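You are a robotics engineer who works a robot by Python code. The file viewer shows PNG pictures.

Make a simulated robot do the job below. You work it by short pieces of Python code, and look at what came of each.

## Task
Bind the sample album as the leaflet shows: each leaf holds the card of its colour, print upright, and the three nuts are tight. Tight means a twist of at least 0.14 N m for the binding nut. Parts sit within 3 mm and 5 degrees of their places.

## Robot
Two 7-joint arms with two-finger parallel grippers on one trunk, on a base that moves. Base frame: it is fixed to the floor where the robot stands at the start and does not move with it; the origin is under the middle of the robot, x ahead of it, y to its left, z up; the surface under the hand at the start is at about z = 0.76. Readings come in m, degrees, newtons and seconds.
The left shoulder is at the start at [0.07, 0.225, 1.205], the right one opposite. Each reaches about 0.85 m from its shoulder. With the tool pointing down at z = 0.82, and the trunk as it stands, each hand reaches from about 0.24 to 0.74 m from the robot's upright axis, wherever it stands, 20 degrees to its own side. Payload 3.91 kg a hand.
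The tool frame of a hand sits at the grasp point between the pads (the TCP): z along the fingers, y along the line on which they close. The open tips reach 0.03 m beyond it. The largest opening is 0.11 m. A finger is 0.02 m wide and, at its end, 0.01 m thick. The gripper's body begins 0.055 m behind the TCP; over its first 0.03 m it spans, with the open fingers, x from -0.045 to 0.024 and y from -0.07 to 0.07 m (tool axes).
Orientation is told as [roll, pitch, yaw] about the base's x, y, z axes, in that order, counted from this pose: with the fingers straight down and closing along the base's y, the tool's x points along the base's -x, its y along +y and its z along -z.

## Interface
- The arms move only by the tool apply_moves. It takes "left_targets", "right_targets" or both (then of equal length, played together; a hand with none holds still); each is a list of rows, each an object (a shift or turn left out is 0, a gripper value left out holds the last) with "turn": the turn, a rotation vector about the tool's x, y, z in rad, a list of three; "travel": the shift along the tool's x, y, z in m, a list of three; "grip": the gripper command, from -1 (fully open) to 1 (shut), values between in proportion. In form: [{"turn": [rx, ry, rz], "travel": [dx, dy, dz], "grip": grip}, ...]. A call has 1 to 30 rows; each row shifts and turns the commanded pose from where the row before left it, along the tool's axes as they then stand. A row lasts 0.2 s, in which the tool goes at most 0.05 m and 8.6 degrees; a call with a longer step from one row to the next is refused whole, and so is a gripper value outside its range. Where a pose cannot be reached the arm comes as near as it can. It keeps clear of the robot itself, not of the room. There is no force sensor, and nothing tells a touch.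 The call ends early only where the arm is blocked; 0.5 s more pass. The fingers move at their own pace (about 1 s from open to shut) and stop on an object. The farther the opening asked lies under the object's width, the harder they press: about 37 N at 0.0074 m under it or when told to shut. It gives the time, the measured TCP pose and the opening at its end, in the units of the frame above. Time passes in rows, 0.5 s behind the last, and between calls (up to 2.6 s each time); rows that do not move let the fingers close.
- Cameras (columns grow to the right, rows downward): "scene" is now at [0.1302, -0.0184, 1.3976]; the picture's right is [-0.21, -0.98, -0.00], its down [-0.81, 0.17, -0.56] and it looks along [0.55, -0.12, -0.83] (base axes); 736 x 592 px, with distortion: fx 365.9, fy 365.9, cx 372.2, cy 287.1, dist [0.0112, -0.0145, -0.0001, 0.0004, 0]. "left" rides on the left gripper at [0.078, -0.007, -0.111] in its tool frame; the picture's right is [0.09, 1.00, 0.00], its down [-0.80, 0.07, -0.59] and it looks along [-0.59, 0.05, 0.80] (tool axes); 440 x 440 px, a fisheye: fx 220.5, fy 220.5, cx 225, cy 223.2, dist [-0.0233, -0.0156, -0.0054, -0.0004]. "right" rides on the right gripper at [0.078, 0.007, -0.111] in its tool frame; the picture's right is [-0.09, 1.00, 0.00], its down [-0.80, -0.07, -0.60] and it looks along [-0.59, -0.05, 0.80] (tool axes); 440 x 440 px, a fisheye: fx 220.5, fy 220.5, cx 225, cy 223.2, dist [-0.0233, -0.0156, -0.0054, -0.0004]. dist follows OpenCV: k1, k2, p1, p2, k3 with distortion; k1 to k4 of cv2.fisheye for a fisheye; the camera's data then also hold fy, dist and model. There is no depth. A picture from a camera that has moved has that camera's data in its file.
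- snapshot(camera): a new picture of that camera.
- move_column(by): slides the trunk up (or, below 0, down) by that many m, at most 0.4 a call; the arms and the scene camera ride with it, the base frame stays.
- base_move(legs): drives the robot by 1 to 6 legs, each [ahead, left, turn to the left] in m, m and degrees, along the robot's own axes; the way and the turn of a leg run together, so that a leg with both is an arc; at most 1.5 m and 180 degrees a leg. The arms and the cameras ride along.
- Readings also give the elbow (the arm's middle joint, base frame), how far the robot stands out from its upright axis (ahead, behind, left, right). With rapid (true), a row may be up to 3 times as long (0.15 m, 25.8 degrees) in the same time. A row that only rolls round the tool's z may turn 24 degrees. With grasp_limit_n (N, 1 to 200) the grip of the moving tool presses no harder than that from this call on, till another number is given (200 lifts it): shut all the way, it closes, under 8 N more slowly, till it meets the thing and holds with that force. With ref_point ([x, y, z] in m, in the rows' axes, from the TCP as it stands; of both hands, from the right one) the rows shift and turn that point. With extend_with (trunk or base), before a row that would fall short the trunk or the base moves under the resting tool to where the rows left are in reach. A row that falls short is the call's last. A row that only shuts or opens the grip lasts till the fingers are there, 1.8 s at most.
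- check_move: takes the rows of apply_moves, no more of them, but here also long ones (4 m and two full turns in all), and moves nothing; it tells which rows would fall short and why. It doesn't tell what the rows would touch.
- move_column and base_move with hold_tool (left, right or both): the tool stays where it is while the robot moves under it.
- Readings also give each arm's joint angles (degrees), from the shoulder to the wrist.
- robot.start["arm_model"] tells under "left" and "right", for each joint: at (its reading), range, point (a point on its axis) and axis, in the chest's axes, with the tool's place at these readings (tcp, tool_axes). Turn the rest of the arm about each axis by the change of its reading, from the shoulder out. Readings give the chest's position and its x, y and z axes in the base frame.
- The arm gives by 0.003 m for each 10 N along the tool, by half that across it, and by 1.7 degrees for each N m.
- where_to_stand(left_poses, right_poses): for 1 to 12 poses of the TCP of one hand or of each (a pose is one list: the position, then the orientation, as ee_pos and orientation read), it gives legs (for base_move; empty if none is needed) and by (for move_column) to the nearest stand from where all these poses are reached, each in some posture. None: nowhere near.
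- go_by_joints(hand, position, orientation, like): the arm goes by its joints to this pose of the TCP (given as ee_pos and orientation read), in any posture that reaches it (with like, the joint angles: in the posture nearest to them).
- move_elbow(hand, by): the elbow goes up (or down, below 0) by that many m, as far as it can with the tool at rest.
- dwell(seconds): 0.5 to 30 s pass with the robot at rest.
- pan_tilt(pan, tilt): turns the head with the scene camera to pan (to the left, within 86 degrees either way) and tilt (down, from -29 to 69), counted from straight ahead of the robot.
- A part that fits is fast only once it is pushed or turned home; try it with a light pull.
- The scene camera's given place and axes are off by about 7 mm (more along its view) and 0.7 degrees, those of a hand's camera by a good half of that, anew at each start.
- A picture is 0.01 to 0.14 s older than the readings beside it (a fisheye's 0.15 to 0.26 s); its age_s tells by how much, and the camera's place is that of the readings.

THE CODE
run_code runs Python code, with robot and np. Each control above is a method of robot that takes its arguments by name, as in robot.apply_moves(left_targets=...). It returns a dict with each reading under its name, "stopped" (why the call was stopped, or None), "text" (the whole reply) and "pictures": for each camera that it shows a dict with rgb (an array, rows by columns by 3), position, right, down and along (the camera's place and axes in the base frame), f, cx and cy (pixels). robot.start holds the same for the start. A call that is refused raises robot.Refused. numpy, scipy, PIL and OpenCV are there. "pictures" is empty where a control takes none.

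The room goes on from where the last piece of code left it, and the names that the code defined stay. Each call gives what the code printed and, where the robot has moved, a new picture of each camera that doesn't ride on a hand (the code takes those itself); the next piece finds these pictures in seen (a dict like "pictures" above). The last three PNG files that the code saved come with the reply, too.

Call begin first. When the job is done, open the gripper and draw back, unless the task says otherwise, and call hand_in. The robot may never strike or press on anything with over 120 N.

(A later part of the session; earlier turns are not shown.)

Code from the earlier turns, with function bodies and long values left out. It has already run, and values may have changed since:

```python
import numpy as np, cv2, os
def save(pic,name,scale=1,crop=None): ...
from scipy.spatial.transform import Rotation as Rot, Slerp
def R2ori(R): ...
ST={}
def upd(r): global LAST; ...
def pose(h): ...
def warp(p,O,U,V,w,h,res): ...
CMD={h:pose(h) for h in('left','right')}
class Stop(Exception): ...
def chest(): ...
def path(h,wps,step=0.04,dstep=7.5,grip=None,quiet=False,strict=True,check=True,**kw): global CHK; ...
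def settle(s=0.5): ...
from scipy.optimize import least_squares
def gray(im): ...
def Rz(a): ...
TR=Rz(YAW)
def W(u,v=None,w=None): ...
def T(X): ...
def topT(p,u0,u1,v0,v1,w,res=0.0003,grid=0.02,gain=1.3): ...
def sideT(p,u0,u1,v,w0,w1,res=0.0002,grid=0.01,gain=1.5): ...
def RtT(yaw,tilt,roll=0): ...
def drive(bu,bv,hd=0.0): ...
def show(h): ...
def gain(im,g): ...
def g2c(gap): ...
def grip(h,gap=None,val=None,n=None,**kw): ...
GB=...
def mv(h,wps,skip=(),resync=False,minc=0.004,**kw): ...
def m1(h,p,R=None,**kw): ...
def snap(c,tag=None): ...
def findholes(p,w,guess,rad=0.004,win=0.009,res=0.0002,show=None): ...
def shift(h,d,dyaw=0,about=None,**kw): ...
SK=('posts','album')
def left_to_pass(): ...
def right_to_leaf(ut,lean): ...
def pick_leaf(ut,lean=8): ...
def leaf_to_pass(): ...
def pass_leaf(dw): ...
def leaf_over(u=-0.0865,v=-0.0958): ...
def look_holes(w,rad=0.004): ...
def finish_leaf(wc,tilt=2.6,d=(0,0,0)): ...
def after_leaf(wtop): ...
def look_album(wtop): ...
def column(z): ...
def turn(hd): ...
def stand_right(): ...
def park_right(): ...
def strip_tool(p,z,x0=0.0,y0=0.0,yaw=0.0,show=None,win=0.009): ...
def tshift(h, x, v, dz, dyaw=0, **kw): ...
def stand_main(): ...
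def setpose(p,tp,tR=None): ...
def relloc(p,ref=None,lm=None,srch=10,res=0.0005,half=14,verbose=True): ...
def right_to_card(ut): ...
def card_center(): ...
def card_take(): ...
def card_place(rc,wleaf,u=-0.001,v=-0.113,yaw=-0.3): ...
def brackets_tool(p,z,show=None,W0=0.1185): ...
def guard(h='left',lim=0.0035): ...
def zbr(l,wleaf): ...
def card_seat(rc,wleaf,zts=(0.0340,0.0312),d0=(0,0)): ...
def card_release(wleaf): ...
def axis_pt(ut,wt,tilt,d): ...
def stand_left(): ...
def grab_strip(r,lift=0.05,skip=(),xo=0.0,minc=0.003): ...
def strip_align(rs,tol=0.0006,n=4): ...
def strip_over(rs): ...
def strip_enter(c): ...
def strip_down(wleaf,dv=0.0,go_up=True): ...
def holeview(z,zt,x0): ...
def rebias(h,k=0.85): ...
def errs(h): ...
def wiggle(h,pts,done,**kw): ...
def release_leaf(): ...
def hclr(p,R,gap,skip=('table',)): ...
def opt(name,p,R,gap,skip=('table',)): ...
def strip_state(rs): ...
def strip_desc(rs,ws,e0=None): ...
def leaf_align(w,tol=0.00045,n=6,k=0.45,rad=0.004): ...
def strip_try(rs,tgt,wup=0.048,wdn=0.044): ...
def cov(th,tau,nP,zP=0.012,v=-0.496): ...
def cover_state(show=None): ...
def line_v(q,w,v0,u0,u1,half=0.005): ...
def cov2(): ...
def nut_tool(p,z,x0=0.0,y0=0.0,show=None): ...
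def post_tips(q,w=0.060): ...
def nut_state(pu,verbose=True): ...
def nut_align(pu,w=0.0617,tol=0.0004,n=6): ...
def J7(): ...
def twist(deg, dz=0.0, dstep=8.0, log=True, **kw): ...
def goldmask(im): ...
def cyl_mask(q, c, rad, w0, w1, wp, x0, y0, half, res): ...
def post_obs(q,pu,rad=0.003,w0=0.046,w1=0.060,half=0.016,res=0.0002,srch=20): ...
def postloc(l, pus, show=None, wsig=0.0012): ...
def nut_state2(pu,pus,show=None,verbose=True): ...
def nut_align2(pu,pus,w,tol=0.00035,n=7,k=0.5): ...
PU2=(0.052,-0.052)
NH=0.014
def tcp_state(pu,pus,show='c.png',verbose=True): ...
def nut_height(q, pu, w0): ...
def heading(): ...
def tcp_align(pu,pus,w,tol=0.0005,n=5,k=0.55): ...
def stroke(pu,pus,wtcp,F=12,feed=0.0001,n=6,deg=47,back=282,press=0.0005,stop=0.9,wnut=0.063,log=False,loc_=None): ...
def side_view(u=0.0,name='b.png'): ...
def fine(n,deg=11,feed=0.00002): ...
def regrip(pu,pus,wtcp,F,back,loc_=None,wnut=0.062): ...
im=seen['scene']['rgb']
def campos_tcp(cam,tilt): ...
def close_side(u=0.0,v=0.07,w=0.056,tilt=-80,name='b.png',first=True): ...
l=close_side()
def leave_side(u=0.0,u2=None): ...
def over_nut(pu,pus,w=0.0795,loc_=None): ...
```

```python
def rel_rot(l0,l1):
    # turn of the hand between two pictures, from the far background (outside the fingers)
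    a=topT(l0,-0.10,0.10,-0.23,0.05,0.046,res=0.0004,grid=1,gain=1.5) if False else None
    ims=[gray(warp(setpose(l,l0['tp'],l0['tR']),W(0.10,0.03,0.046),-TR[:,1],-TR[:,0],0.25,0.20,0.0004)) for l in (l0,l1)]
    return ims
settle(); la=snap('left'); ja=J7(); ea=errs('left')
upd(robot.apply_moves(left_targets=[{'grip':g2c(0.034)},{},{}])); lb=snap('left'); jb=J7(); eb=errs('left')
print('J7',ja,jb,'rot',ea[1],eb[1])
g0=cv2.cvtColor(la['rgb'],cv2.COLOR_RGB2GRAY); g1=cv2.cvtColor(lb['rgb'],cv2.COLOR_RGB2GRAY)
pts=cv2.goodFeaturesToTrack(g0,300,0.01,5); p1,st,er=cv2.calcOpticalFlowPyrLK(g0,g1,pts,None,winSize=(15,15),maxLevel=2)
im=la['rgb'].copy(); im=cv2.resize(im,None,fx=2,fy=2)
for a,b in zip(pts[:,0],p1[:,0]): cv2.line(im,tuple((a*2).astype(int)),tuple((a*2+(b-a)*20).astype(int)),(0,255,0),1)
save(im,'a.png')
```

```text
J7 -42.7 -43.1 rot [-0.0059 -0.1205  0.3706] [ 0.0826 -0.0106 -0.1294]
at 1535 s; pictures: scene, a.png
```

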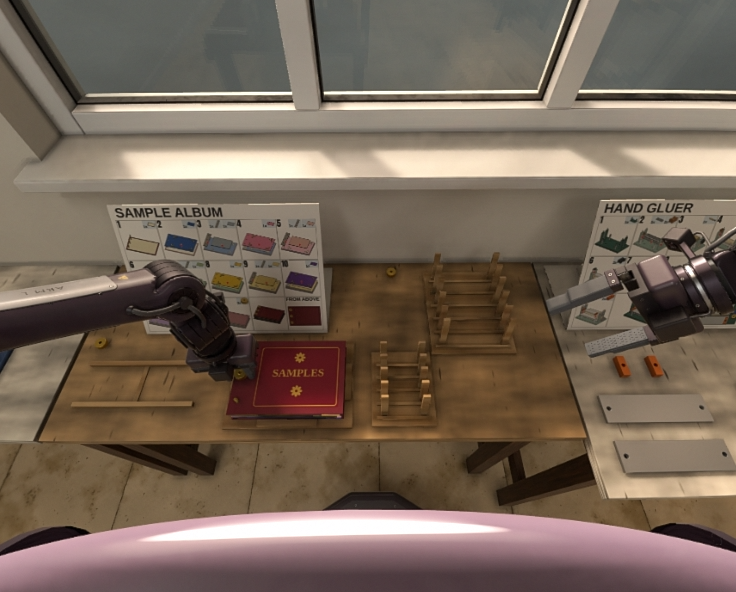

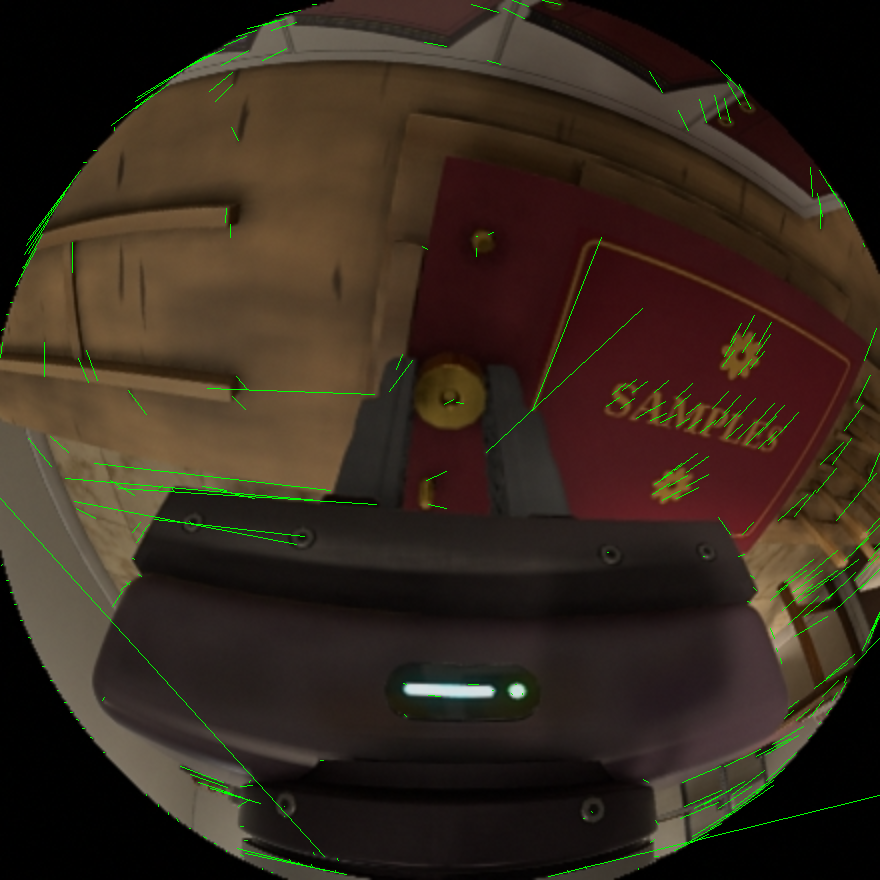

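```python
shift('left',(0,0,0.045),step=0.01,skip=SK,minc=-1)
m1('left',(0,0,0.14),RtT(20,0,0))
q0=np.array(ST['left_joint angles']); ch=chest(); print(ST['chest position'])
for hd in (90,45,0,-30,-60,180):
    opt('hd %d'%hd,(0.085,0.35,0.031),RtT(hd,0,0),0.042)
r=robot.where_to_stand(left_poses=[list(W(0.085,0.35,0.031))+list(R2ori(RtT(90,0,0))),list(W(0.085,0.35,0.12))+list(R2ori(RtT(90,0,0)))]); print(r['text'])
```

```text
left T [ -1.2  -0.9 124.6] err [-0.4 -0.3  0.5] [ 0.1 -0.1 -0.1] gap 0.0343 J [  75   57 -105  103  -64  -14  -40] clr h64 a193
left T [  0.5  -1.  140.8] err [ 0.5 -1.   0.8] [ 0.1  0.1 -0.1] gap 0.0343 J [  76   58 -102  105  -68  -14  -25] clr h33 a209
[0.0692, -0.3616, 1.3234]
hd 90 {} ik 0.0198 mg 1 [  65   41 -146   22  -21   44   25] arm 116 leaflet
hd 45 {} ik 0.0231 mg 13 [  62   40 -134   17  -33   42  -34] arm 118 leaflet
hd 0 {} ik 0.0246 mg 12 [  64   42 -135   21  -32   40  -77] arm 119 leaflet
hd -30 {'leaflet': 38} ik 0.0184 mg 5 [  61   39 -142   16  -25   46 -100] arm 116 leaflet
hd -60 {} ik 0.0158 mg 0 [  61   39 -147   16  -19   49 -123] arm 114 leaflet
hd 180 {} ik 0.0241 mg 14 [  63   41 -133   19  -34   40  100] arm 119 leaflet
legs: [[0.075, 0.075, 0.0]]
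by: -0.1
at 1537 s; pictures: scene
```

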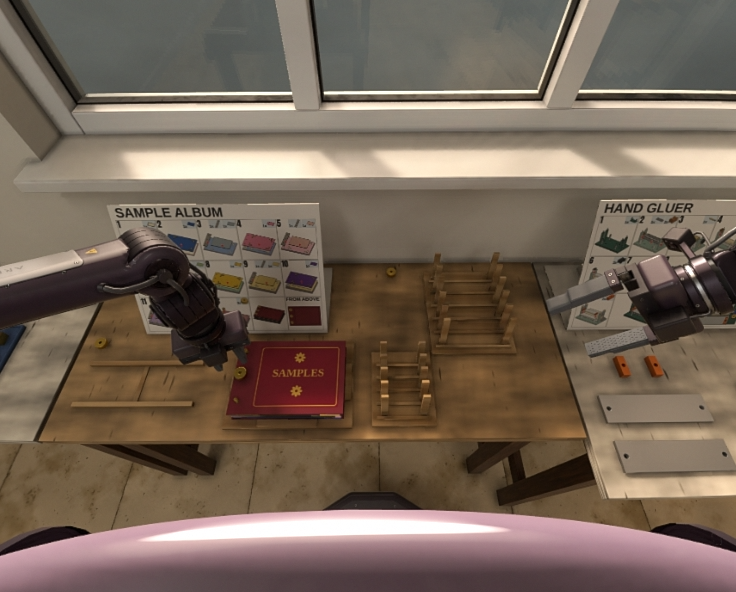

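```python
m1('left',(-0.01,-0.03,0.25),RtT(20,0,0))
drive(-0.40,0.04); column(1.24); show('left'); show('right')
grip('left',0.042,n=1)
m1('left',(0.06,0.35,0.13),RtT(45,0,0))
settle(); l=snap('left')
save(topT(l,0.02,0.15,0.285,0.415,0.014,res=0.0002,grid=0.01,gain=1.6),'a.png')
q0=np.array(ST['left_joint angles']); ch=chest()
for hd in (90,45,0):
    opt('hd %d'%hd,(0.085,0.35,0.031),RtT(hd,0,0),0.042)
```

```text
left T [ -9.2 -30.8 250.3] err [ 0.8 -0.8  0.3] [ 0.  -0.1  0. ] gap 0.0343 J [  98   58 -109  119  -77   -2  -10] clr h62 a275
base [-0.4023  0.0424] 0.21999999999999975 None chest [-0.3947  0.0389  0.5607]
chest z 1.2409
left T [  1.1 276.6 170.7] elbow [-0.16  0.51  0.5 ] J [98.2, 57.7, -108.9, 118.6, -77.3, -2.1, -10.5]
right T [ -29.8 -252.8  259. ] elbow [-0.33 -0.48  0.47] J [106.0, 94.2, -108.4, 115.5, -68.3, 39.3, -51.3]
left gap 0.0422 None
left T [ 58.7 349.2 126.7] err [-1.3 -0.8 -3.3] [-0.   0.  -0.3] gap 0.0422 J [  94   59 -112  100  -71   -2   -5] clr h100 a178
hd 90 {} ik 0.0000 mg 18 [  72   50 -100   81  -66   -8   30] arm 106 leaflet
hd 45 {} ik 0.0000 mg 19 [  73   50 -100   81  -65   -7  -15] arm 107 leaflet
hd 0 {} ik 0.0000 mg 19 [  74   50 -102   81  -65   -7  -59] arm 107 leaflet
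at 1548 s; pictures: scene, a.png
```

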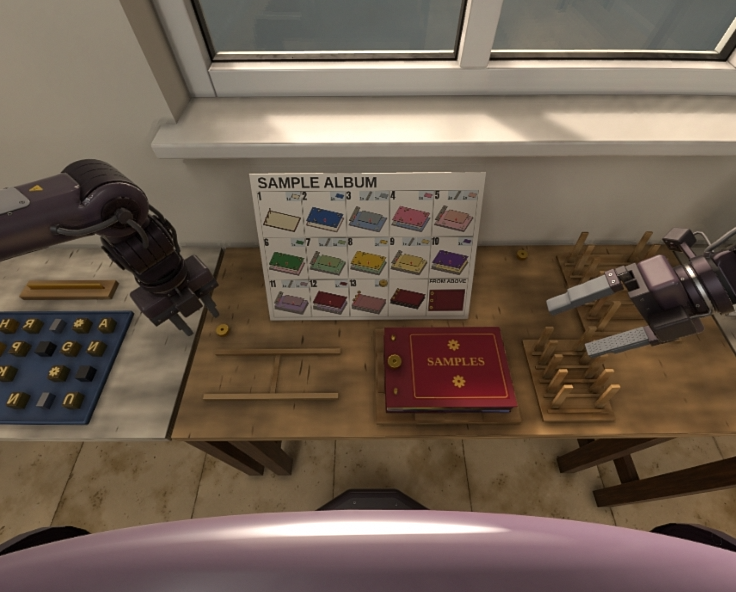

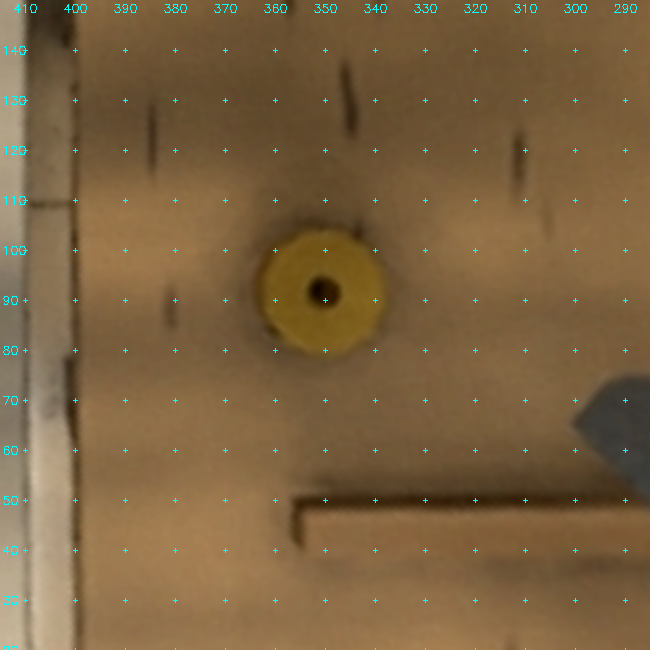

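```python
m1('left',(0.0917,0.350,0.10),RtT(0,0,0)); rebias('left')
m1('left',(0.0917,0.350,0.065),RtT(0,0,0),step=0.02); settle()
l=snap('left'); z=T(l['tp'])[2]-NH; h=nut_tool(l,z,0,0,'a.png')
```

```text
left T [ 92.  351.6  97.5] err [ 0.3  1.6 -2.5] [ 0.3  0.2 -0.4] gap 0.0422 J [  94   51 -118   90  -65    2  -52] clr h70 a134
rebias left [-0.1  1.5 -1.5]
left T [ 92.5 350.8  65. ] err [0.8 0.8 0. ] [-0.1  0.3 -0.2] gap 0.0422 J [  89   50 -119   87  -61    1  -53] clr h35 a120
nut in tool: x -0.39 v 0.06 (z 51.9) radii [12.  12.  11.9 11.8 11.7 11.8 11.9 12. ]
at 1551 s; pictures: scene, a.png
```

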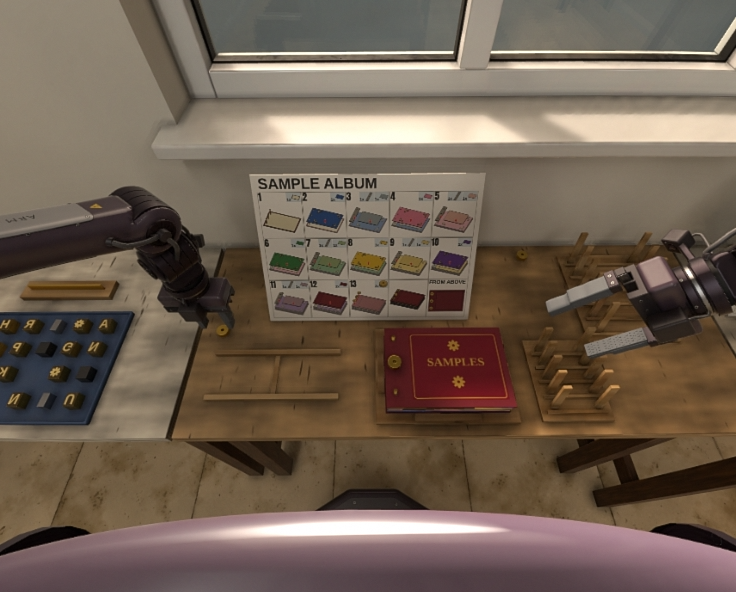

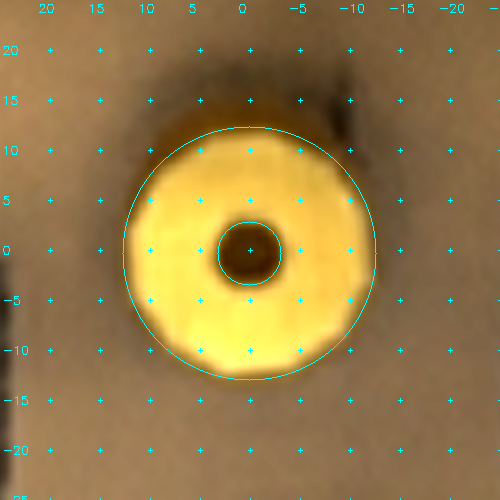

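```python
tshift('left',h[0]*0.8,h[1],0.02,step=0.01,skip=('table',),minc=-1); settle()
l=snap('left'); z=T(l['tp'])[2]-NH; h=nut_tool(l,z,0,0)
dz=T(l['tp'])[2]-0.0325
tshift('left',h[0]*0.6,h[1]*0.6,dz,step=0.005,skip=('table',),minc=-1); settle()
l=snap('left'); z=T(l['tp'])[2]-NH; h=nut_tool(l,z,0,0,'a.png'); print(T(l['tp']),errs('left'))
```

```text
left T [ 91.8 349.7  43.6] err [ 0.4 -0.4 -1.4] [-0.1  0.2 -0.2] gap 0.0422 J [  86   48 -119   84  -58    1  -54] clr h58 a111
nut in tool: x -0.20 v 0.67 (z 30.3) radii [12.1 11.8 11.7 11.8 11.6 11.8 11.6 11.9]
left T [ 89.9 348.4  33.6] err [-1.4 -2.1  0.4] [-0.1  0.2 -0.2] gap 0.0422 J [  85   48 -119   83  -57    0  -54] clr h53 a107
nut in tool: x 0.48 v 0.80 (z 20.0) radii [12.1 12.  11.6 11.9 11.5 11.7 11.7 11.8]
[0.0901 0.3488 0.034 ] (array([-1.4741, -2.0887,  0.4411]), array([-0.0997,  0.2002, -0.1798]))
at 1554 s; pictures: scene, a.png
```

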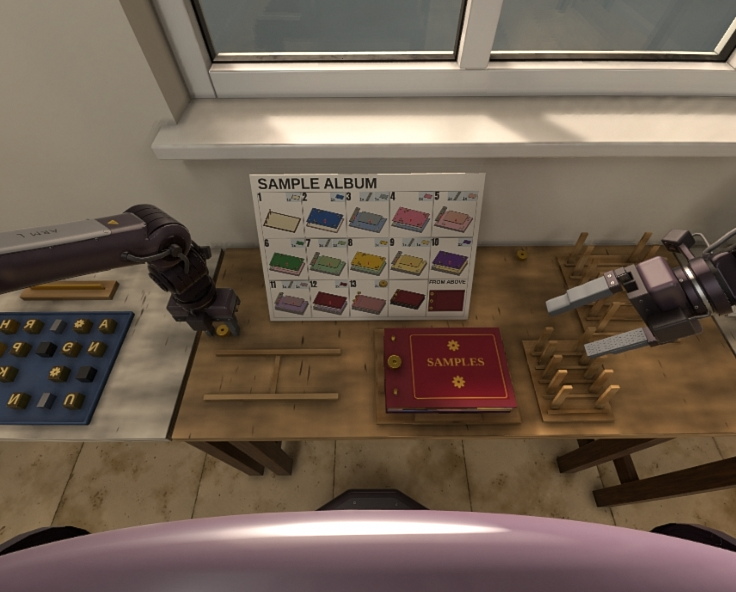

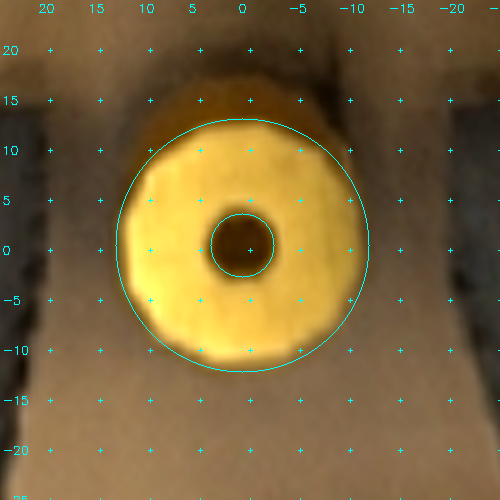

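```python
for i in range(4):
    tshift('left',0,h[1]*0.3 if i==0 else 0,0.0014,step=0.002,skip=('table',),minc=-1); settle()
    l=snap('left'); h=nut_tool(l,0.016,0,0); print('   w',T(l['tp'])[2].round(4),'cmd',T(CMD['left'][0])[2].round(4))
```

```text
left T [ 91.  349.6  31.9] err [-0.3 -1.1  0.1] [-0.1  0.2 -0.2] gap 0.0422 J [  85   47 -119   83  -57    1  -54] clr h53 a106
nut in tool: x 0.68 v 0.72 (z 16.0) radii [11.9 11.9 11.6 11.7 11.3 11.6 11.6 11.7]
   w 0.0323 cmd 0.0318
left T [ 91.5 350.   29.7] err [ 0.2 -0.7 -0.7] [-0.1  0.2 -0.2] gap 0.0421 J [  85   47 -119   82  -56    1  -54] clr h52 a105
nut in tool: x -0.16 v 0.47 (z 16.0) radii [12.  11.9 11.5 11.8 11.6 11.7 11.7 11.9]
   w 0.0305 cmd 0.0304
left T [ 91.6 349.9  29.6] err [ 0.3 -0.8  0.6] [ 0.1 -0.  -0.1] gap 0.0422 J [  84   47 -119   82  -57    1  -54] clr h52 a105
nut in tool: x -0.26 v 0.53 (z 16.0) radii [11.9 11.9 11.5 11.9 11.6 11.7 11.7 11.9]
   w 0.0304 cmd 0.029
left T [ 91.5 350.   29.6] err [ 0.2 -0.7  2. ] [ 0.1 -0.  -0.1] gap 0.0421 J [  84   47 -119   82  -57    1  -54] clr h51 a105
nut in tool: x -0.26 v 0.49 (z 16.0) radii [12.  11.9 11.4 11.8 11.6 11.8 11.6 11.9]
   w 0.03 cmd 0.0276
at 1558 s; pictures: scene
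```

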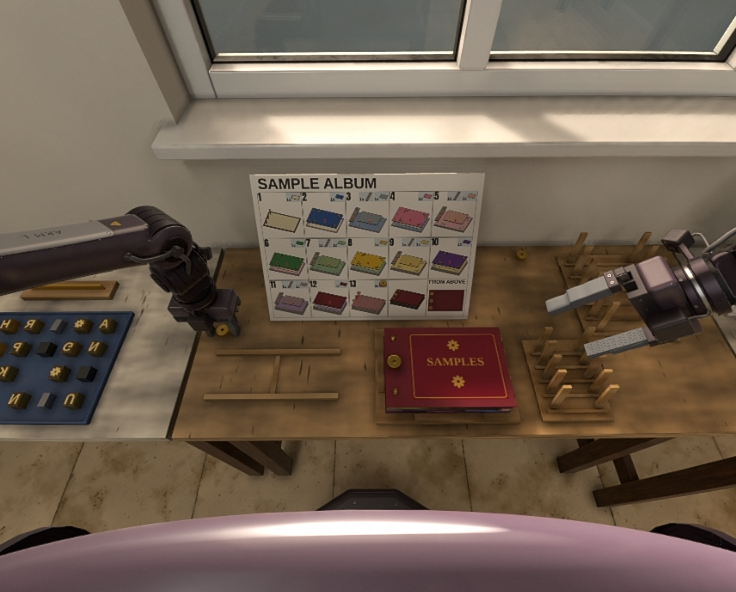

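```python
tshift('left',0,0,-0.0017,step=0.002,skip=('table',),minc=-1)
grip('left',val=1,n=4,grasp_limit_n=20); settle()
l=snap('left'); h=nut_tool(l,0.016,0,0)
tshift('left',0,0,-0.05,step=0.01,skip=('table',),minc=-1); settle()
l=snap('left'); hn=nut_tool(l,0.016,0,0,'a.png'); zb=0.030; print(ST['left_finger_gap'])
m1('left',(-0.01,0.28,0.20),RtT(20,0,0))
```

```text
left T [ 91.6 350.   29.6] err [ 0.3 -0.7  0.3] [ 0.1 -0.  -0.1] gap 0.0422 J [  84   47 -119   82  -57    1  -54] clr h52 a105
left gap 0.0226 None
nut in tool: x -1.75 v 0.01 (z 16.0) radii [12.2 11.8 11.6 11.7 11.8 11.6 11.4 11.7]
left T [ 91.2 349.8  80.2] err [-0.  -0.9  0.9] [ 0.1 -0.1 -0.1] gap 0.0226 J [  90   51 -117   88  -63    1  -52] clr h59 a126
nut in tool: x -1.86 v 0.02 (z 16.0) radii [12.7 12.  11.6 11.6 11.3 12.  11.3 12.2]
0.0226
left T [ -9.1 281.  199.1] err [ 0.9  1.  -0.9] [ 0.  -0.1 -0.1] gap 0.0226 J [ 109   59 -116  123  -77    3   -8] clr h63 a259
at 1565 s; pictures: scene, a.png
```

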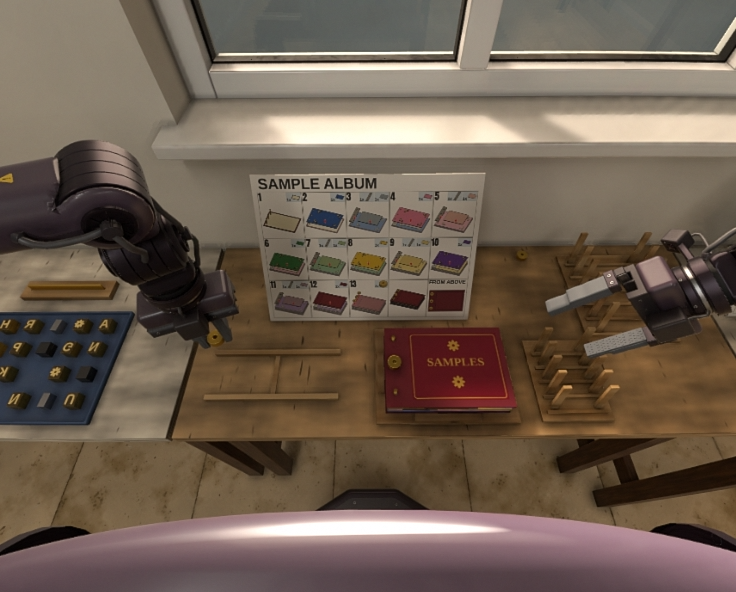

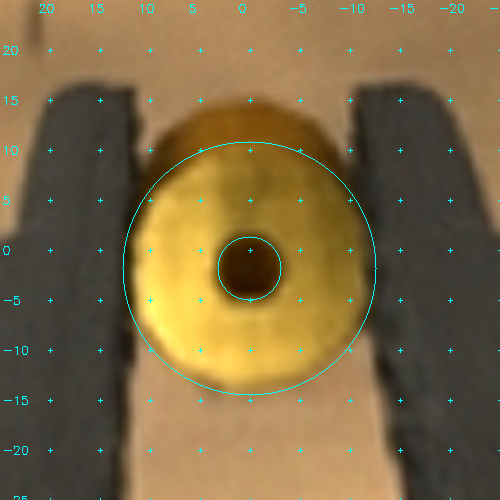

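```python
column(1.32); drive(-0.41,-0.275); show('left')
m1('left',(0.052,0,0.16),RtT(90,0,0)); rebias('left')
m1('left',(0.052,0,0.125),RtT(90,0,0)); settle(); l=snap('left'); hn2=nut_tool(l,0.016,hn[0],0)
save(cv2.resize(l['rgb'],None,fx=2,fy=2,interpolation=cv2.INTER_CUBIC),'a.png')
```

```text
chest z 1.3199
base [-0.4106 -0.2742] -0.08000000000000007 None chest [-0.4015 -0.275   0.5595]
left T [-16.2 -35.4 276.1] elbow [-0.17  0.2   0.61] J [110.2, 58.7, -117.4, 123.1, -75.9, 3.0, -8.2]
left T [ 52.1  -1.3 159.5] err [ 0.1 -1.3 -0.5] [ 0.2 -0.2 -0.2] gap 0.0226 J [  91   52 -117   98  -64   -3   45] clr h64 a188
rebias left [ 0.  -1.7  1.1]
left T [ 52.8   2.1 122.8] err [ 0.8  2.1 -2.2] [ 0.1  0.1 -0.1] gap 0.0226 J [  86   50 -118   94  -59   -4   43] clr h29 a159
nut in tool: x -2.09 v 0.08 (z 16.0) radii [13.  12.3 11.5 12.  12.  12.  12.1 12.8]
at 1574 s; pictures: scene, a.png
```

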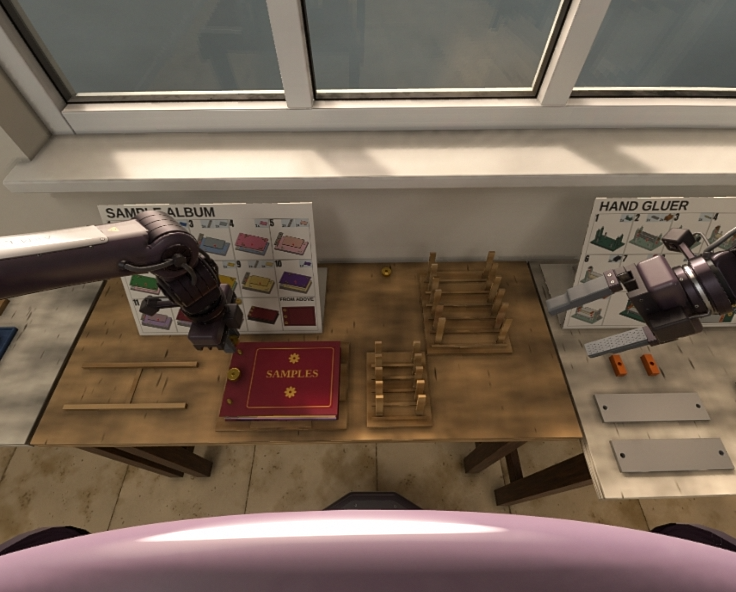

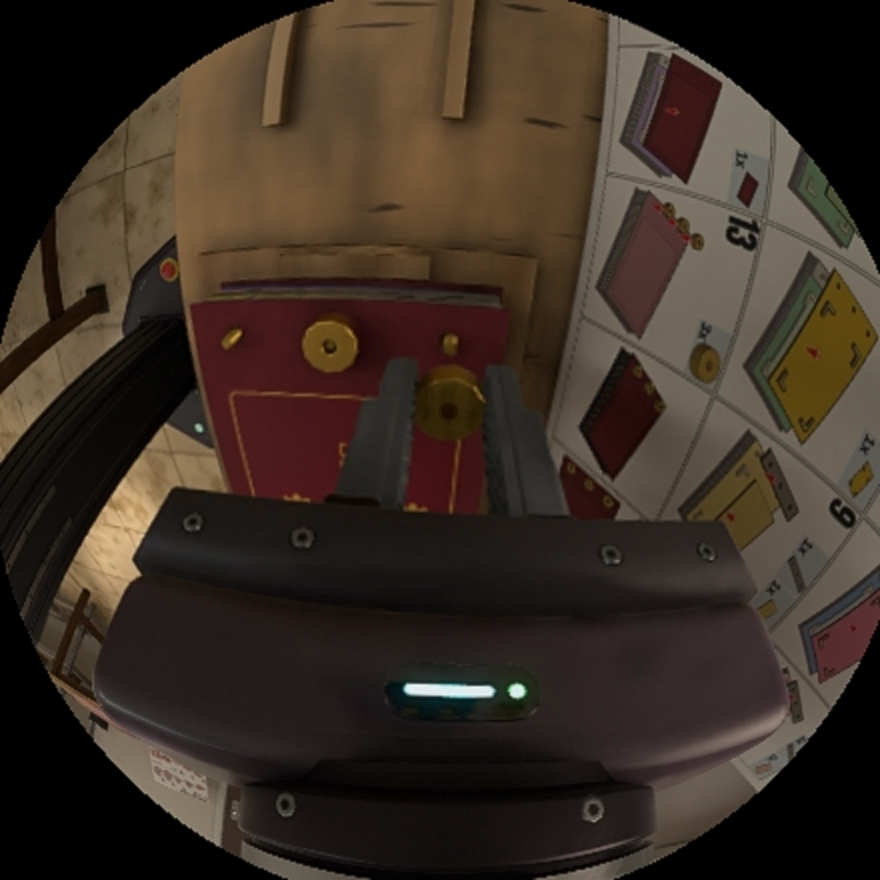

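```python
def nut_obs(q,pu,w=0.062,rad=0.0119):
    # centre of a seated nut's top face from its outline on the side away from the camera, and both flanks
    cam=T(q['position']); c=np.array([pu,0.0]); res=0.0001; half=0.02
    im=warp(q,W(pu+half,half,w),-TR[:,1],-TR[:,0],2*half,2*half,res); f=im.astype(np.float32)
    g=cv2.GaussianBlur(f[...,1]-0.30*f[...,0]-0.6*np.maximum(f[...,2]-0.25*f[...,0],0),(0,0),2)
    away=c-cam[:2]; a0=np.arctan2(away[1],away[0])
    for it in range(3):
        P=[]; win=0.0035 if it==0 else 0.0015
        for a in a0+np.radians(np.arange(-96,97,6)):
            d=np.array([np.cos(a),np.sin(a)]); r=np.arange(rad-win,rad+win,res); X=c+r[:,None]*d
            s=cv2.remap(g,((half-X[:,1])/res).astype(np.float32)[None],((pu+half-X[:,0])/res).astype(np.float32)[None],cv2.INTER_LINEAR)[0]
            dg=-np.gradient(s); k=int(np.argmax(dg))
            if 0<k<len(r)-1 and dg[k]>0.8: P.append(c+r[k]*d)
        P=np.array(P)
        if len(P)<10: return None
        s=least_squares(lambda x:(np.linalg.norm(P-x,axis=1)-rad)/0.0002,c,loss='soft_l1',x_scale=1e-3); c=s.x
    vis=gain(im,1.5).copy()
    for p in P: cv2.circle(vis,(int((half-p[1])/res),int((pu+half-p[0])/res)),2,(0,255,0),-1)
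    cv2.circle(vis,(int((half-c[1])/res),int((pu+half-c[0])/res)),int(rad/res),(0,255,255),1)
    return np.array([c[0],c[1],w]),float(np.mean(np.abs(s.fun)<1.5)*len(P)/33),vis
def cmp_all(l,pus=(0.052,-0.052),nuts=(0.0,),name='c.png'):
    q,sc,res=postloc(l,pus); print('TCP',np.round(T(q['tp'])*1e3,2),'reading',np.round(T(l['tp'])*1e3,1),sc,res)
    ims=[post_obs(q,pu)[2] for pu in pus]
    for pu in nuts:
        o=nut_obs(q,pu); h=findholes(q,0.062,[(pu,0)],rad=0.0031,win=0.0085)[0]; print(' nut outline',np.round(o[0]*1e3,2),'score %.2f'%o[1],'hole',np.round(h*1e3,2)); ims.append(o[2])
    save(np.hstack(ims),name); return q
qa=cmp_all(l)
m1('left',(0.052,0.002,0.114),RtT(90,0,0),skip=SK); settle(); l=snap('left'); qb=cmp_all(l,name='b.png')
```

```text
TCP [ 52.2    1.39 123.68] reading [ 52.6   1.6 124.6] [np.float32(0.83), np.float32(0.89)] [ 0.03  0.74 -0.03 -0.74]
 nut outline [-0.34 -1.02 62.  ] score 0.61 hole [ 0.35 -0.24]
left T [ 53.    3.3 111.5] err [ 1.   1.3 -2.5] [ 0.1  0.1 -0.1] gap 0.0226 J [  85   50 -118   92  -58   -5   42] clr h81 a153
TCP [ 52.44   3.98 113.91] reading [ 53.4   3.7 112.8] [np.float32(0.63), np.float32(0.9)] [-0.06  0.46  0.06 -0.46]
 nut outline [-0.39 -0.92 62.  ] score 0.67 hole [ 0.37 -0.3 ]
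at 1575 s; pictures: scene, c.png, b.png
```

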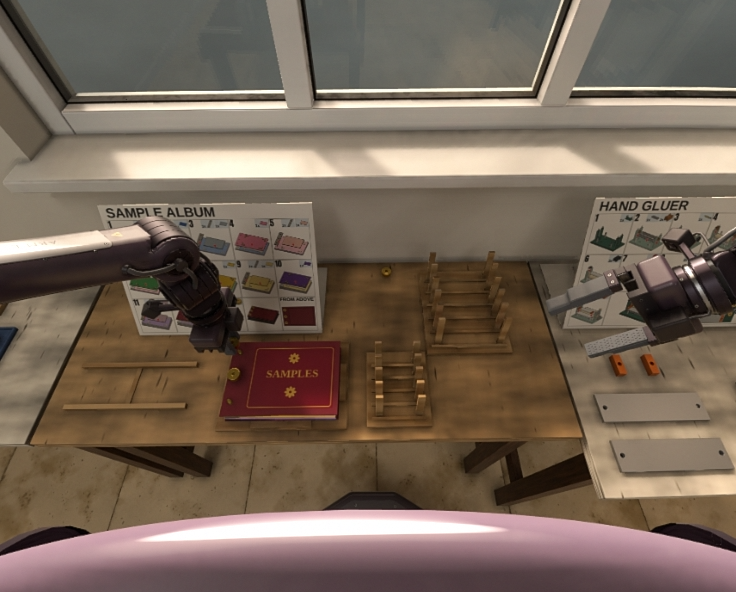

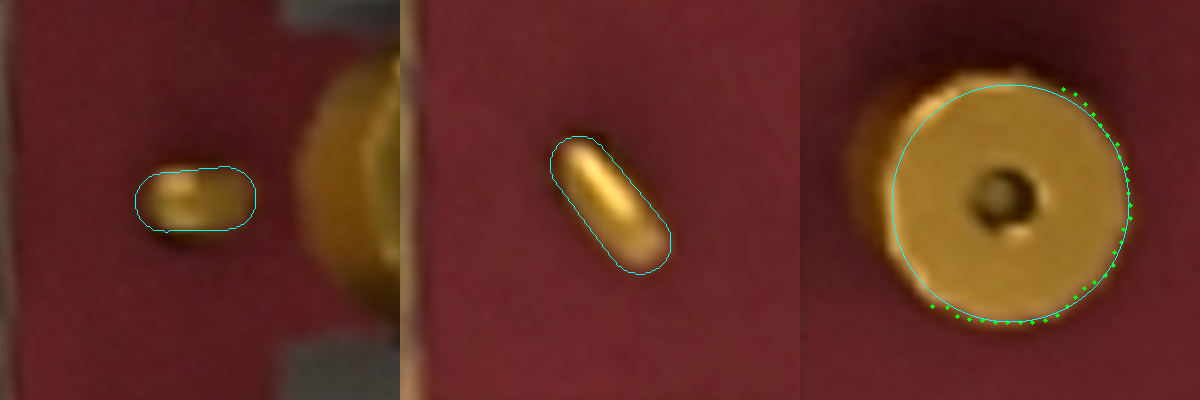

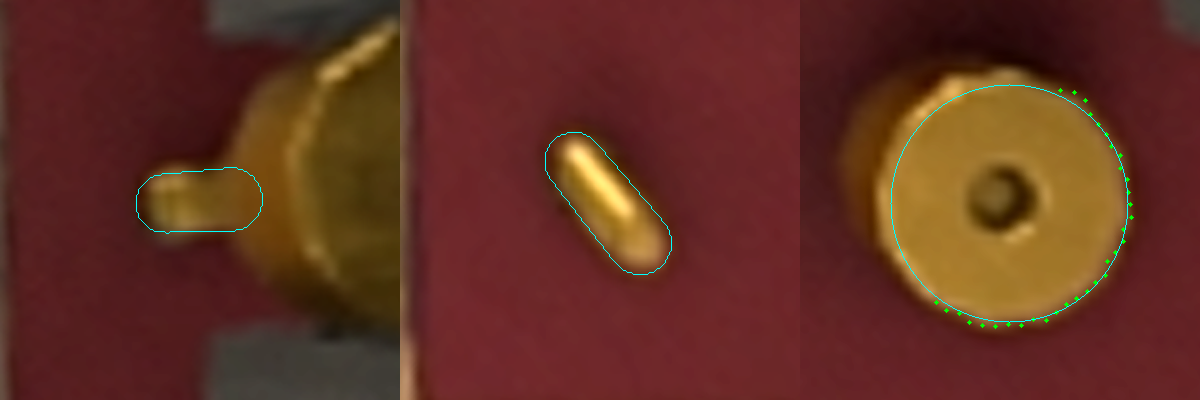

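```python
m1('left',(0.052,0.001,0.124),RtT(90,0,0),skip=SK); settle(); l=snap('left'); qa=cmp_all(l)
REF2=qa; o=post_obs(qa,0.052); print('post',o[0]*1e3); TG2=o[0][:2].copy()
save(topT(qa,-0.11,0.13,-0.06,0.12,0.047,res=0.00025,grid=0.01,gain=1.6),'a.png')
```

```text
left T [ 53.    1.  123.7] err [ 1.   0.  -0.3] [ 0.1  0.2 -0.1] gap 0.0226 J [  86   50 -118   93  -59   -4   43] clr h86 a160
TCP [ 52.79   2.11 123.53] reading [ 52.7   1.5 124. ] [np.float32(0.91), np.float32(0.92)] [ 0.01  0.55 -0.01 -0.55]
 nut outline [-0.5  -0.84 62.  ] score 0.61 hole [ 0.18 -0.04]
post [52.0156  0.5522 53.    ]
at 1576 s; pictures: scene, c.png, a.png
```

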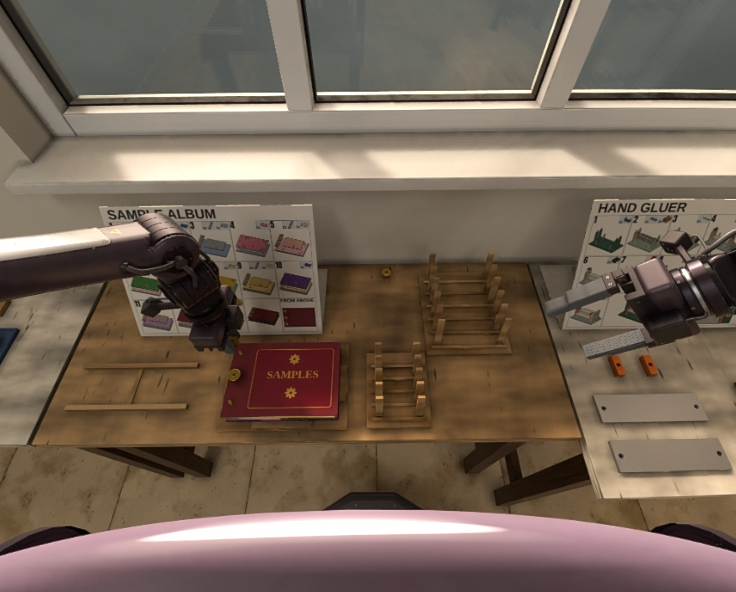

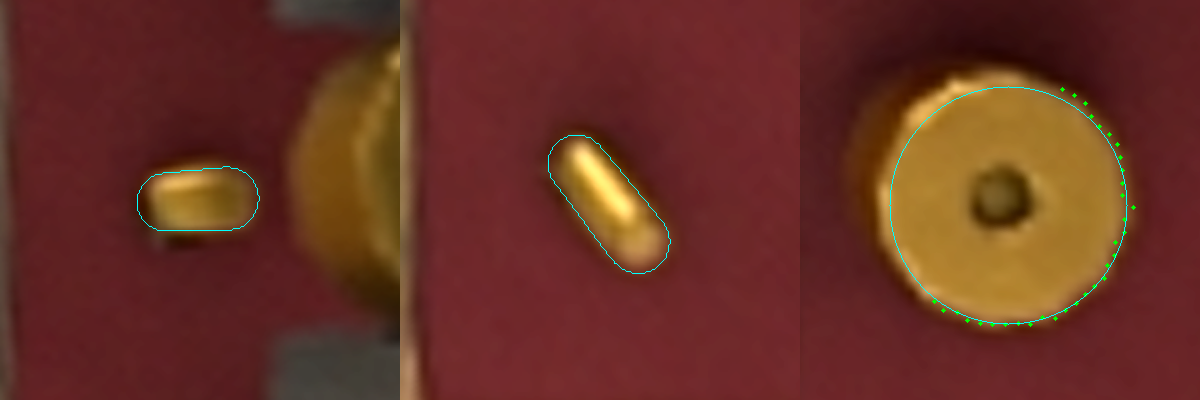

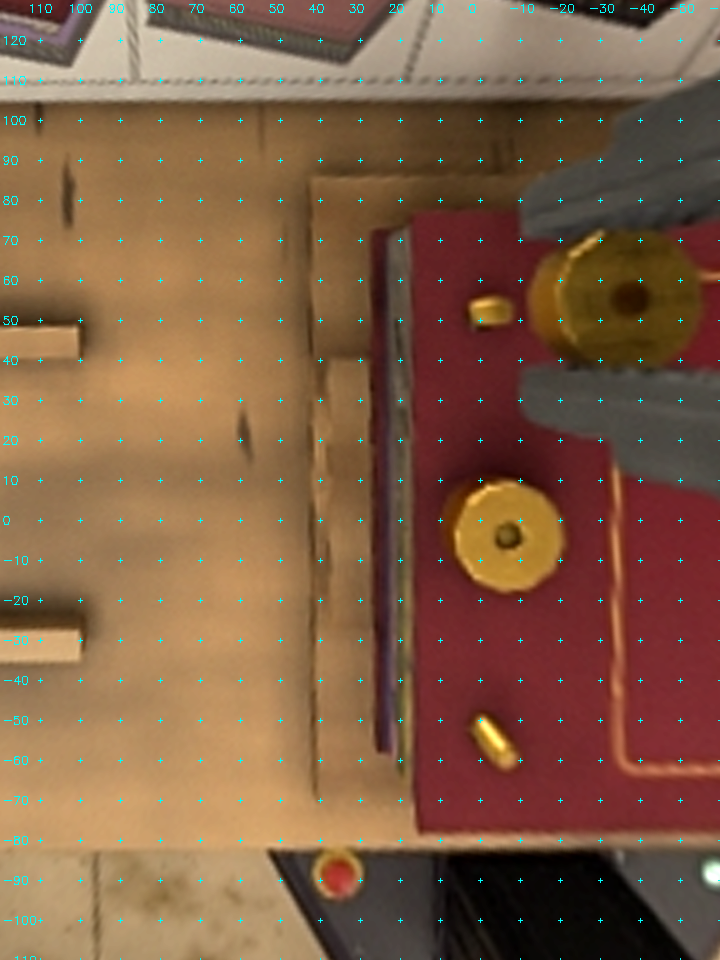

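```python
def lm_from(q,pts,wp=0.047):
    cam=T(q['position']); out=[]
    for u,v,w in pts:
        k=(cam[2]-w)/(cam[2]-wp); out.append((cam[0]+(u-cam[0])*k,cam[1]+(v-cam[1])*k,w))
    return out
LM2=[(0.0,0.0,0.062),(-0.052,-0.0005,0.054),(-0.061,-0.035,0.047),(-0.078,0.0155,0.047),(0.077,0.017,0.047)]+lm_from(qa,[(0.021,0.059,0),(0.081,0.103,0),(0.085,0.042,0.006),(0.040,0.037,0.012),(0.047,0.101,0.010),(-0.029,0.100,0.010)])
hn=np.array([-0.0020,0.00005])
def nstate(verbose=True):
    settle(); l=snap('left')
    l2=setpose(l,l['tp']+OFF2); q=relloc(l2,REF2,LM2,verbose=verbose)
    c=T(q['tp']+q['tR']@np.array([hn[0],-hn[1],zb]))-[TG2[0],TG2[1],0]; e=(T(q['tp'])-T(CMD['left'][0]))*1e3
    if verbose: print('  nut underside',np.round(c*1e3,2),'vis err',np.round(e,1),'J7 %.0f'%J7())
    return c,e,q
def nalign(w,tol=0.0003,n=7,k=0.55,off=(0,0)):
    for i in range(n):
        c,e,q=nstate(False); d=np.array(off)-c[:2]; print('  nut underside',np.round(c*1e3,2),'vis err',np.round(e,1))
        if np.linalg.norm(d)<tol and abs(c[2]-w)<0.001: break
        if np.linalg.norm(d)>0.005: raise Stop('off')
        p_,R_=CMD['left']; path('left',[(p_+TR@np.array([d[0]*k,d[1]*k,(w-c[2])*0.7 if abs(c[2]-w)>0.0005 else 0]),R_)],step=0.003,quiet=True,check=False); guard('left',0.0045)
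    return c,e,q
OFF2=np.zeros(3)
c,e,q=nstate()
shift('left',(-c[0]*0.8,-c[1]*0.8,-0.024),step=0.008,skip=SK,minc=-1)
c,e,q=nstate()
c,e,q=nalign(0.0622)
print('free post',post_obs(q,-0.052)[0]*1e3,'nut hole',findholes(q,0.062,[(0,0)],rad=0.0031,win=0.0085)[0]*1e3)
save(topT(q,0.02,0.09,-0.035,0.035,0.076,res=0.0001,grid=0.005,gain=1.6),'a.png')
```

```text
relloc n 11 TCP [ 52.76   1.94 123.3 ] was [ 52.8   1.5 124. ] rot [ 0.3  -0.   89.94] px 0.09
  nut underside [ 0.59 -0.51 93.3 ] vis err [ 0.8  0.9 -0.7] J7 43
left T [51.5  2.6 98.6] err [-0.   1.2 -1.4] [ 0.2  0.2 -0.1] gap 0.0226 J [  83   48 -119   90  -56   -5   42] clr h70 a146
relloc n 10 TCP [51.91  2.43 99.74] was [52.5  2.4 99.2] rot [ 0.25  0.01 89.99] px 0.18
  nut underside [-0.25 -0.04 69.73] vis err [ 0.4  1.  -0.3] J7 42
  nut underside [-0.04 -0.01 70.  ] vis err [0.6 1.1 0. ]
  nut underside [ 0.72 -0.64 64.14] vis err [ 1.3  0.4 -0.4]
  nut underside [-0.25 -0.17 62.34] vis err [ 0.7  0.5 -0.8]
  nut underside [-0.31 -0.24 62.39] vis err [ 0.5  0.4 -0.8]
  nut underside [-0.32 -0.18 62.39] vis err [ 0.4  0.3 -0.8]
  nut underside [-0.41  0.2  62.69] vis err [ 0.1  0.6 -0.5]
  nut underside [-0.36  0.23 62.74] vis err [-0.1  0.7 -0.4]
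free post [-52.0555  -0.3695  53.    ] nut hole [ 0.233  -0.2048]
at 1585 s; pictures: scene, a.png
```

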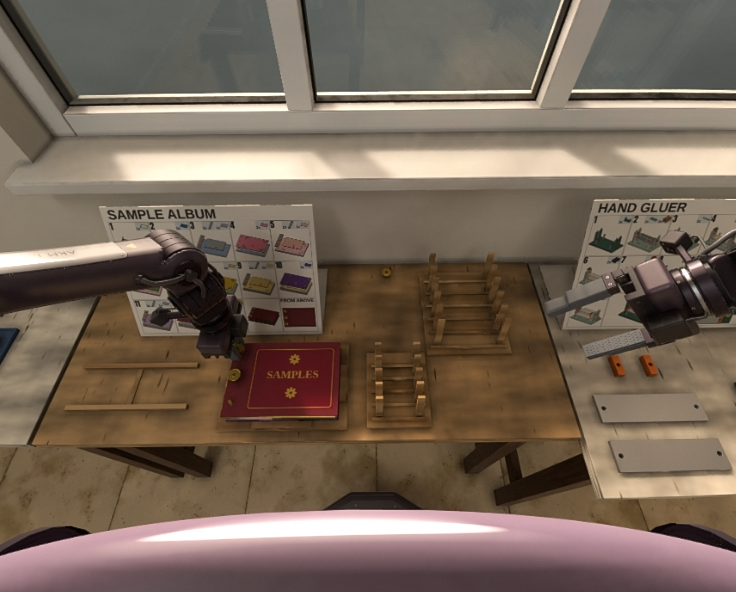

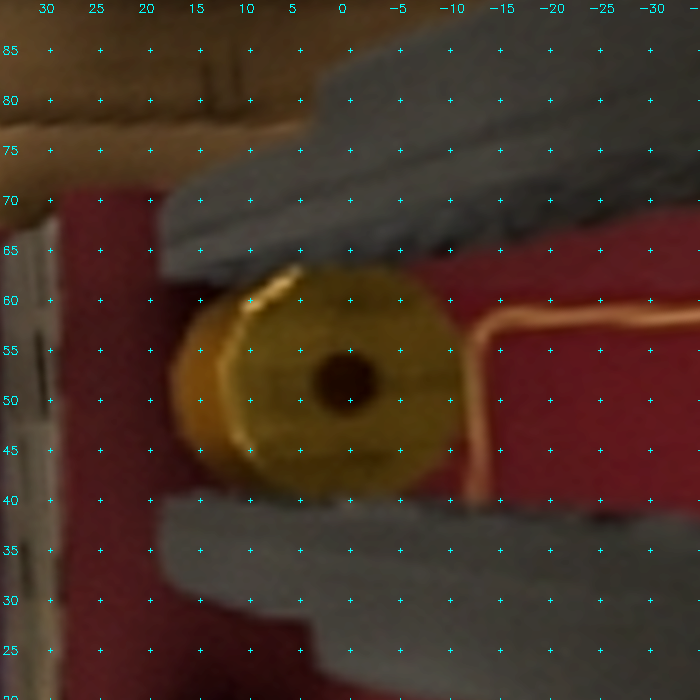

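```python
def nstep(d,verbose=True):
    p_,R_=CMD['left']; path('left',[(p_+TR@np.array(d,float),R_)],step=0.002,quiet=True,check=False); guard('left',0.005)
    c,e,q=nstate(False)
    if verbose: print('  nut underside',np.round(c*1e3,2),'vis err',np.round(e,1),'gap',ST['left_finger_gap'])
    return c,e,q
def ndown(wstop=0.0525,n=10,lim=1.2):
    c,e,q=nstate(False)
    for i in range(n):
        c,e,q=nstep((-c[0]*0.3,-c[1]*0.3,-0.0013))
        if e[2]>lim or c[2]<wstop: break
    return c,e,q
c,e,q=ndown()
```

```text
nut underside [-0.25 -0.27 60.45] vis err [ 0.1  0.3 -1. ] gap 0.0226
  nut underside [-0.14 -0.14 60.6 ] vis err [0.1 0.3 0.4] gap 0.0226
  nut underside [-0.24 -0.73 58.66] vis err [-0.  -0.3 -0.2] gap 0.0226
  nut underside [-0.34 -0.24 57.27] vis err [-0.2 -0.1 -0.3] gap 0.0226
  nut underside [-0.07  0.46 56.5 ] vis err [0.  0.6 0.2] gap 0.0226
  nut underside [-0.16 -0.02 55.54] vis err [-0.1  0.2  0.5] gap 0.0226
  nut underside [ 0.28  0.12 53.95] vis err [0.3 0.4 0.3] gap 0.0226
  nut underside [-0.02  0.07 52.6 ] vis err [0.1 0.4 0.2] gap 0.0226
  nut underside [ 0.02  0.11 52.67] vis err [0.1 0.4 1.6] gap 0.0226
at 1594 s; pictures: scene
```

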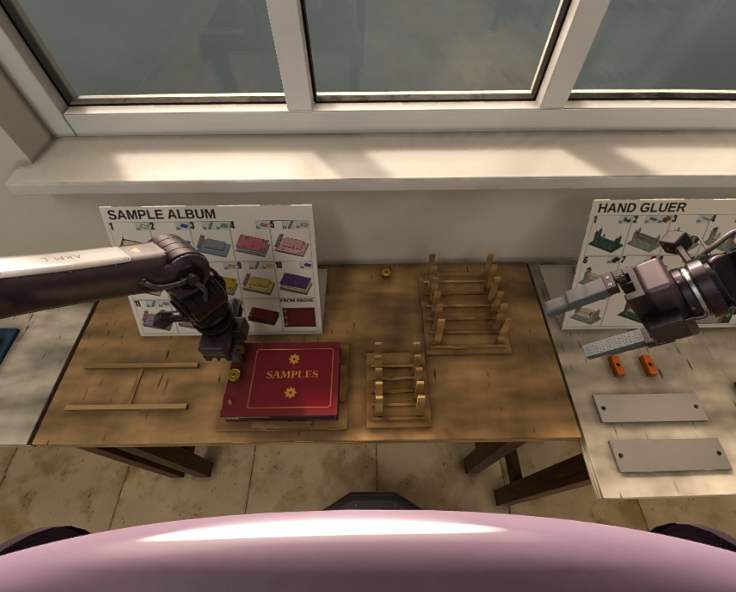

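```python
def twist_about(deg,r,dz=0.0,dstep=7.5):
    p,R=CMD['left']; c=p+R@np.array([r[0],r[1],0]); n=int(np.ceil(abs(deg)/dstep)); wps=[]
    for i in range(1,n+1):
        R1=R@Rot.from_rotvec([0,0,np.radians(deg*i/n)]).as_matrix(); wps.append((c-R1@np.array([r[0],r[1],0])+R[:,2]*dz*i/n,R1))
    path('left',wps,step=0.01,dstep=8,quiet=True,check=False); e,rv=errs('left')
    print('  heading %.0f w %.1f err'%(heading(),T(pose('left')[0])[2]*1e3),np.round(e,1),'rot',np.round(rv,2),'gap',ST['left_finger_gap']); guard('left',0.006)
for i in range(6): twist_about(184/6,(hn[0],-hn[1]),dz=0.0001)
settle(); l=snap('left'); save(cv2.resize(l['rgb'],None,fx=2,fy=2,interpolation=cv2.INTER_CUBIC),'a.png')
```

```text
heading 59 w 83.3 err [0.3 0.1 2.3] rot [0.1  0.17 0.09] gap 0.0226
  heading 29 w 82.5 err [1.  0.3 1.6] rot [0.09 0.05 0.05] gap 0.0226
  heading -2 w 81.6 err [ 0.4 -0.4  0.8] rot [ 0.1  -0.    0.22] gap 0.0226
  heading -33 w 82.2 err [0.7 0.3 1.5] rot [0.14 0.03 0.19] gap 0.0226
  heading -63 w 82.9 err [-0.2 -0.9  2.3] rot [ 0.13 -0.04  0.15] gap 0.0226
  heading -94 w 80.8 err [-0.4 -0.8  0.3] rot [-0.1   0.01  0.12] gap 0.0226
at 1602 s; pictures: scene, a.png
```

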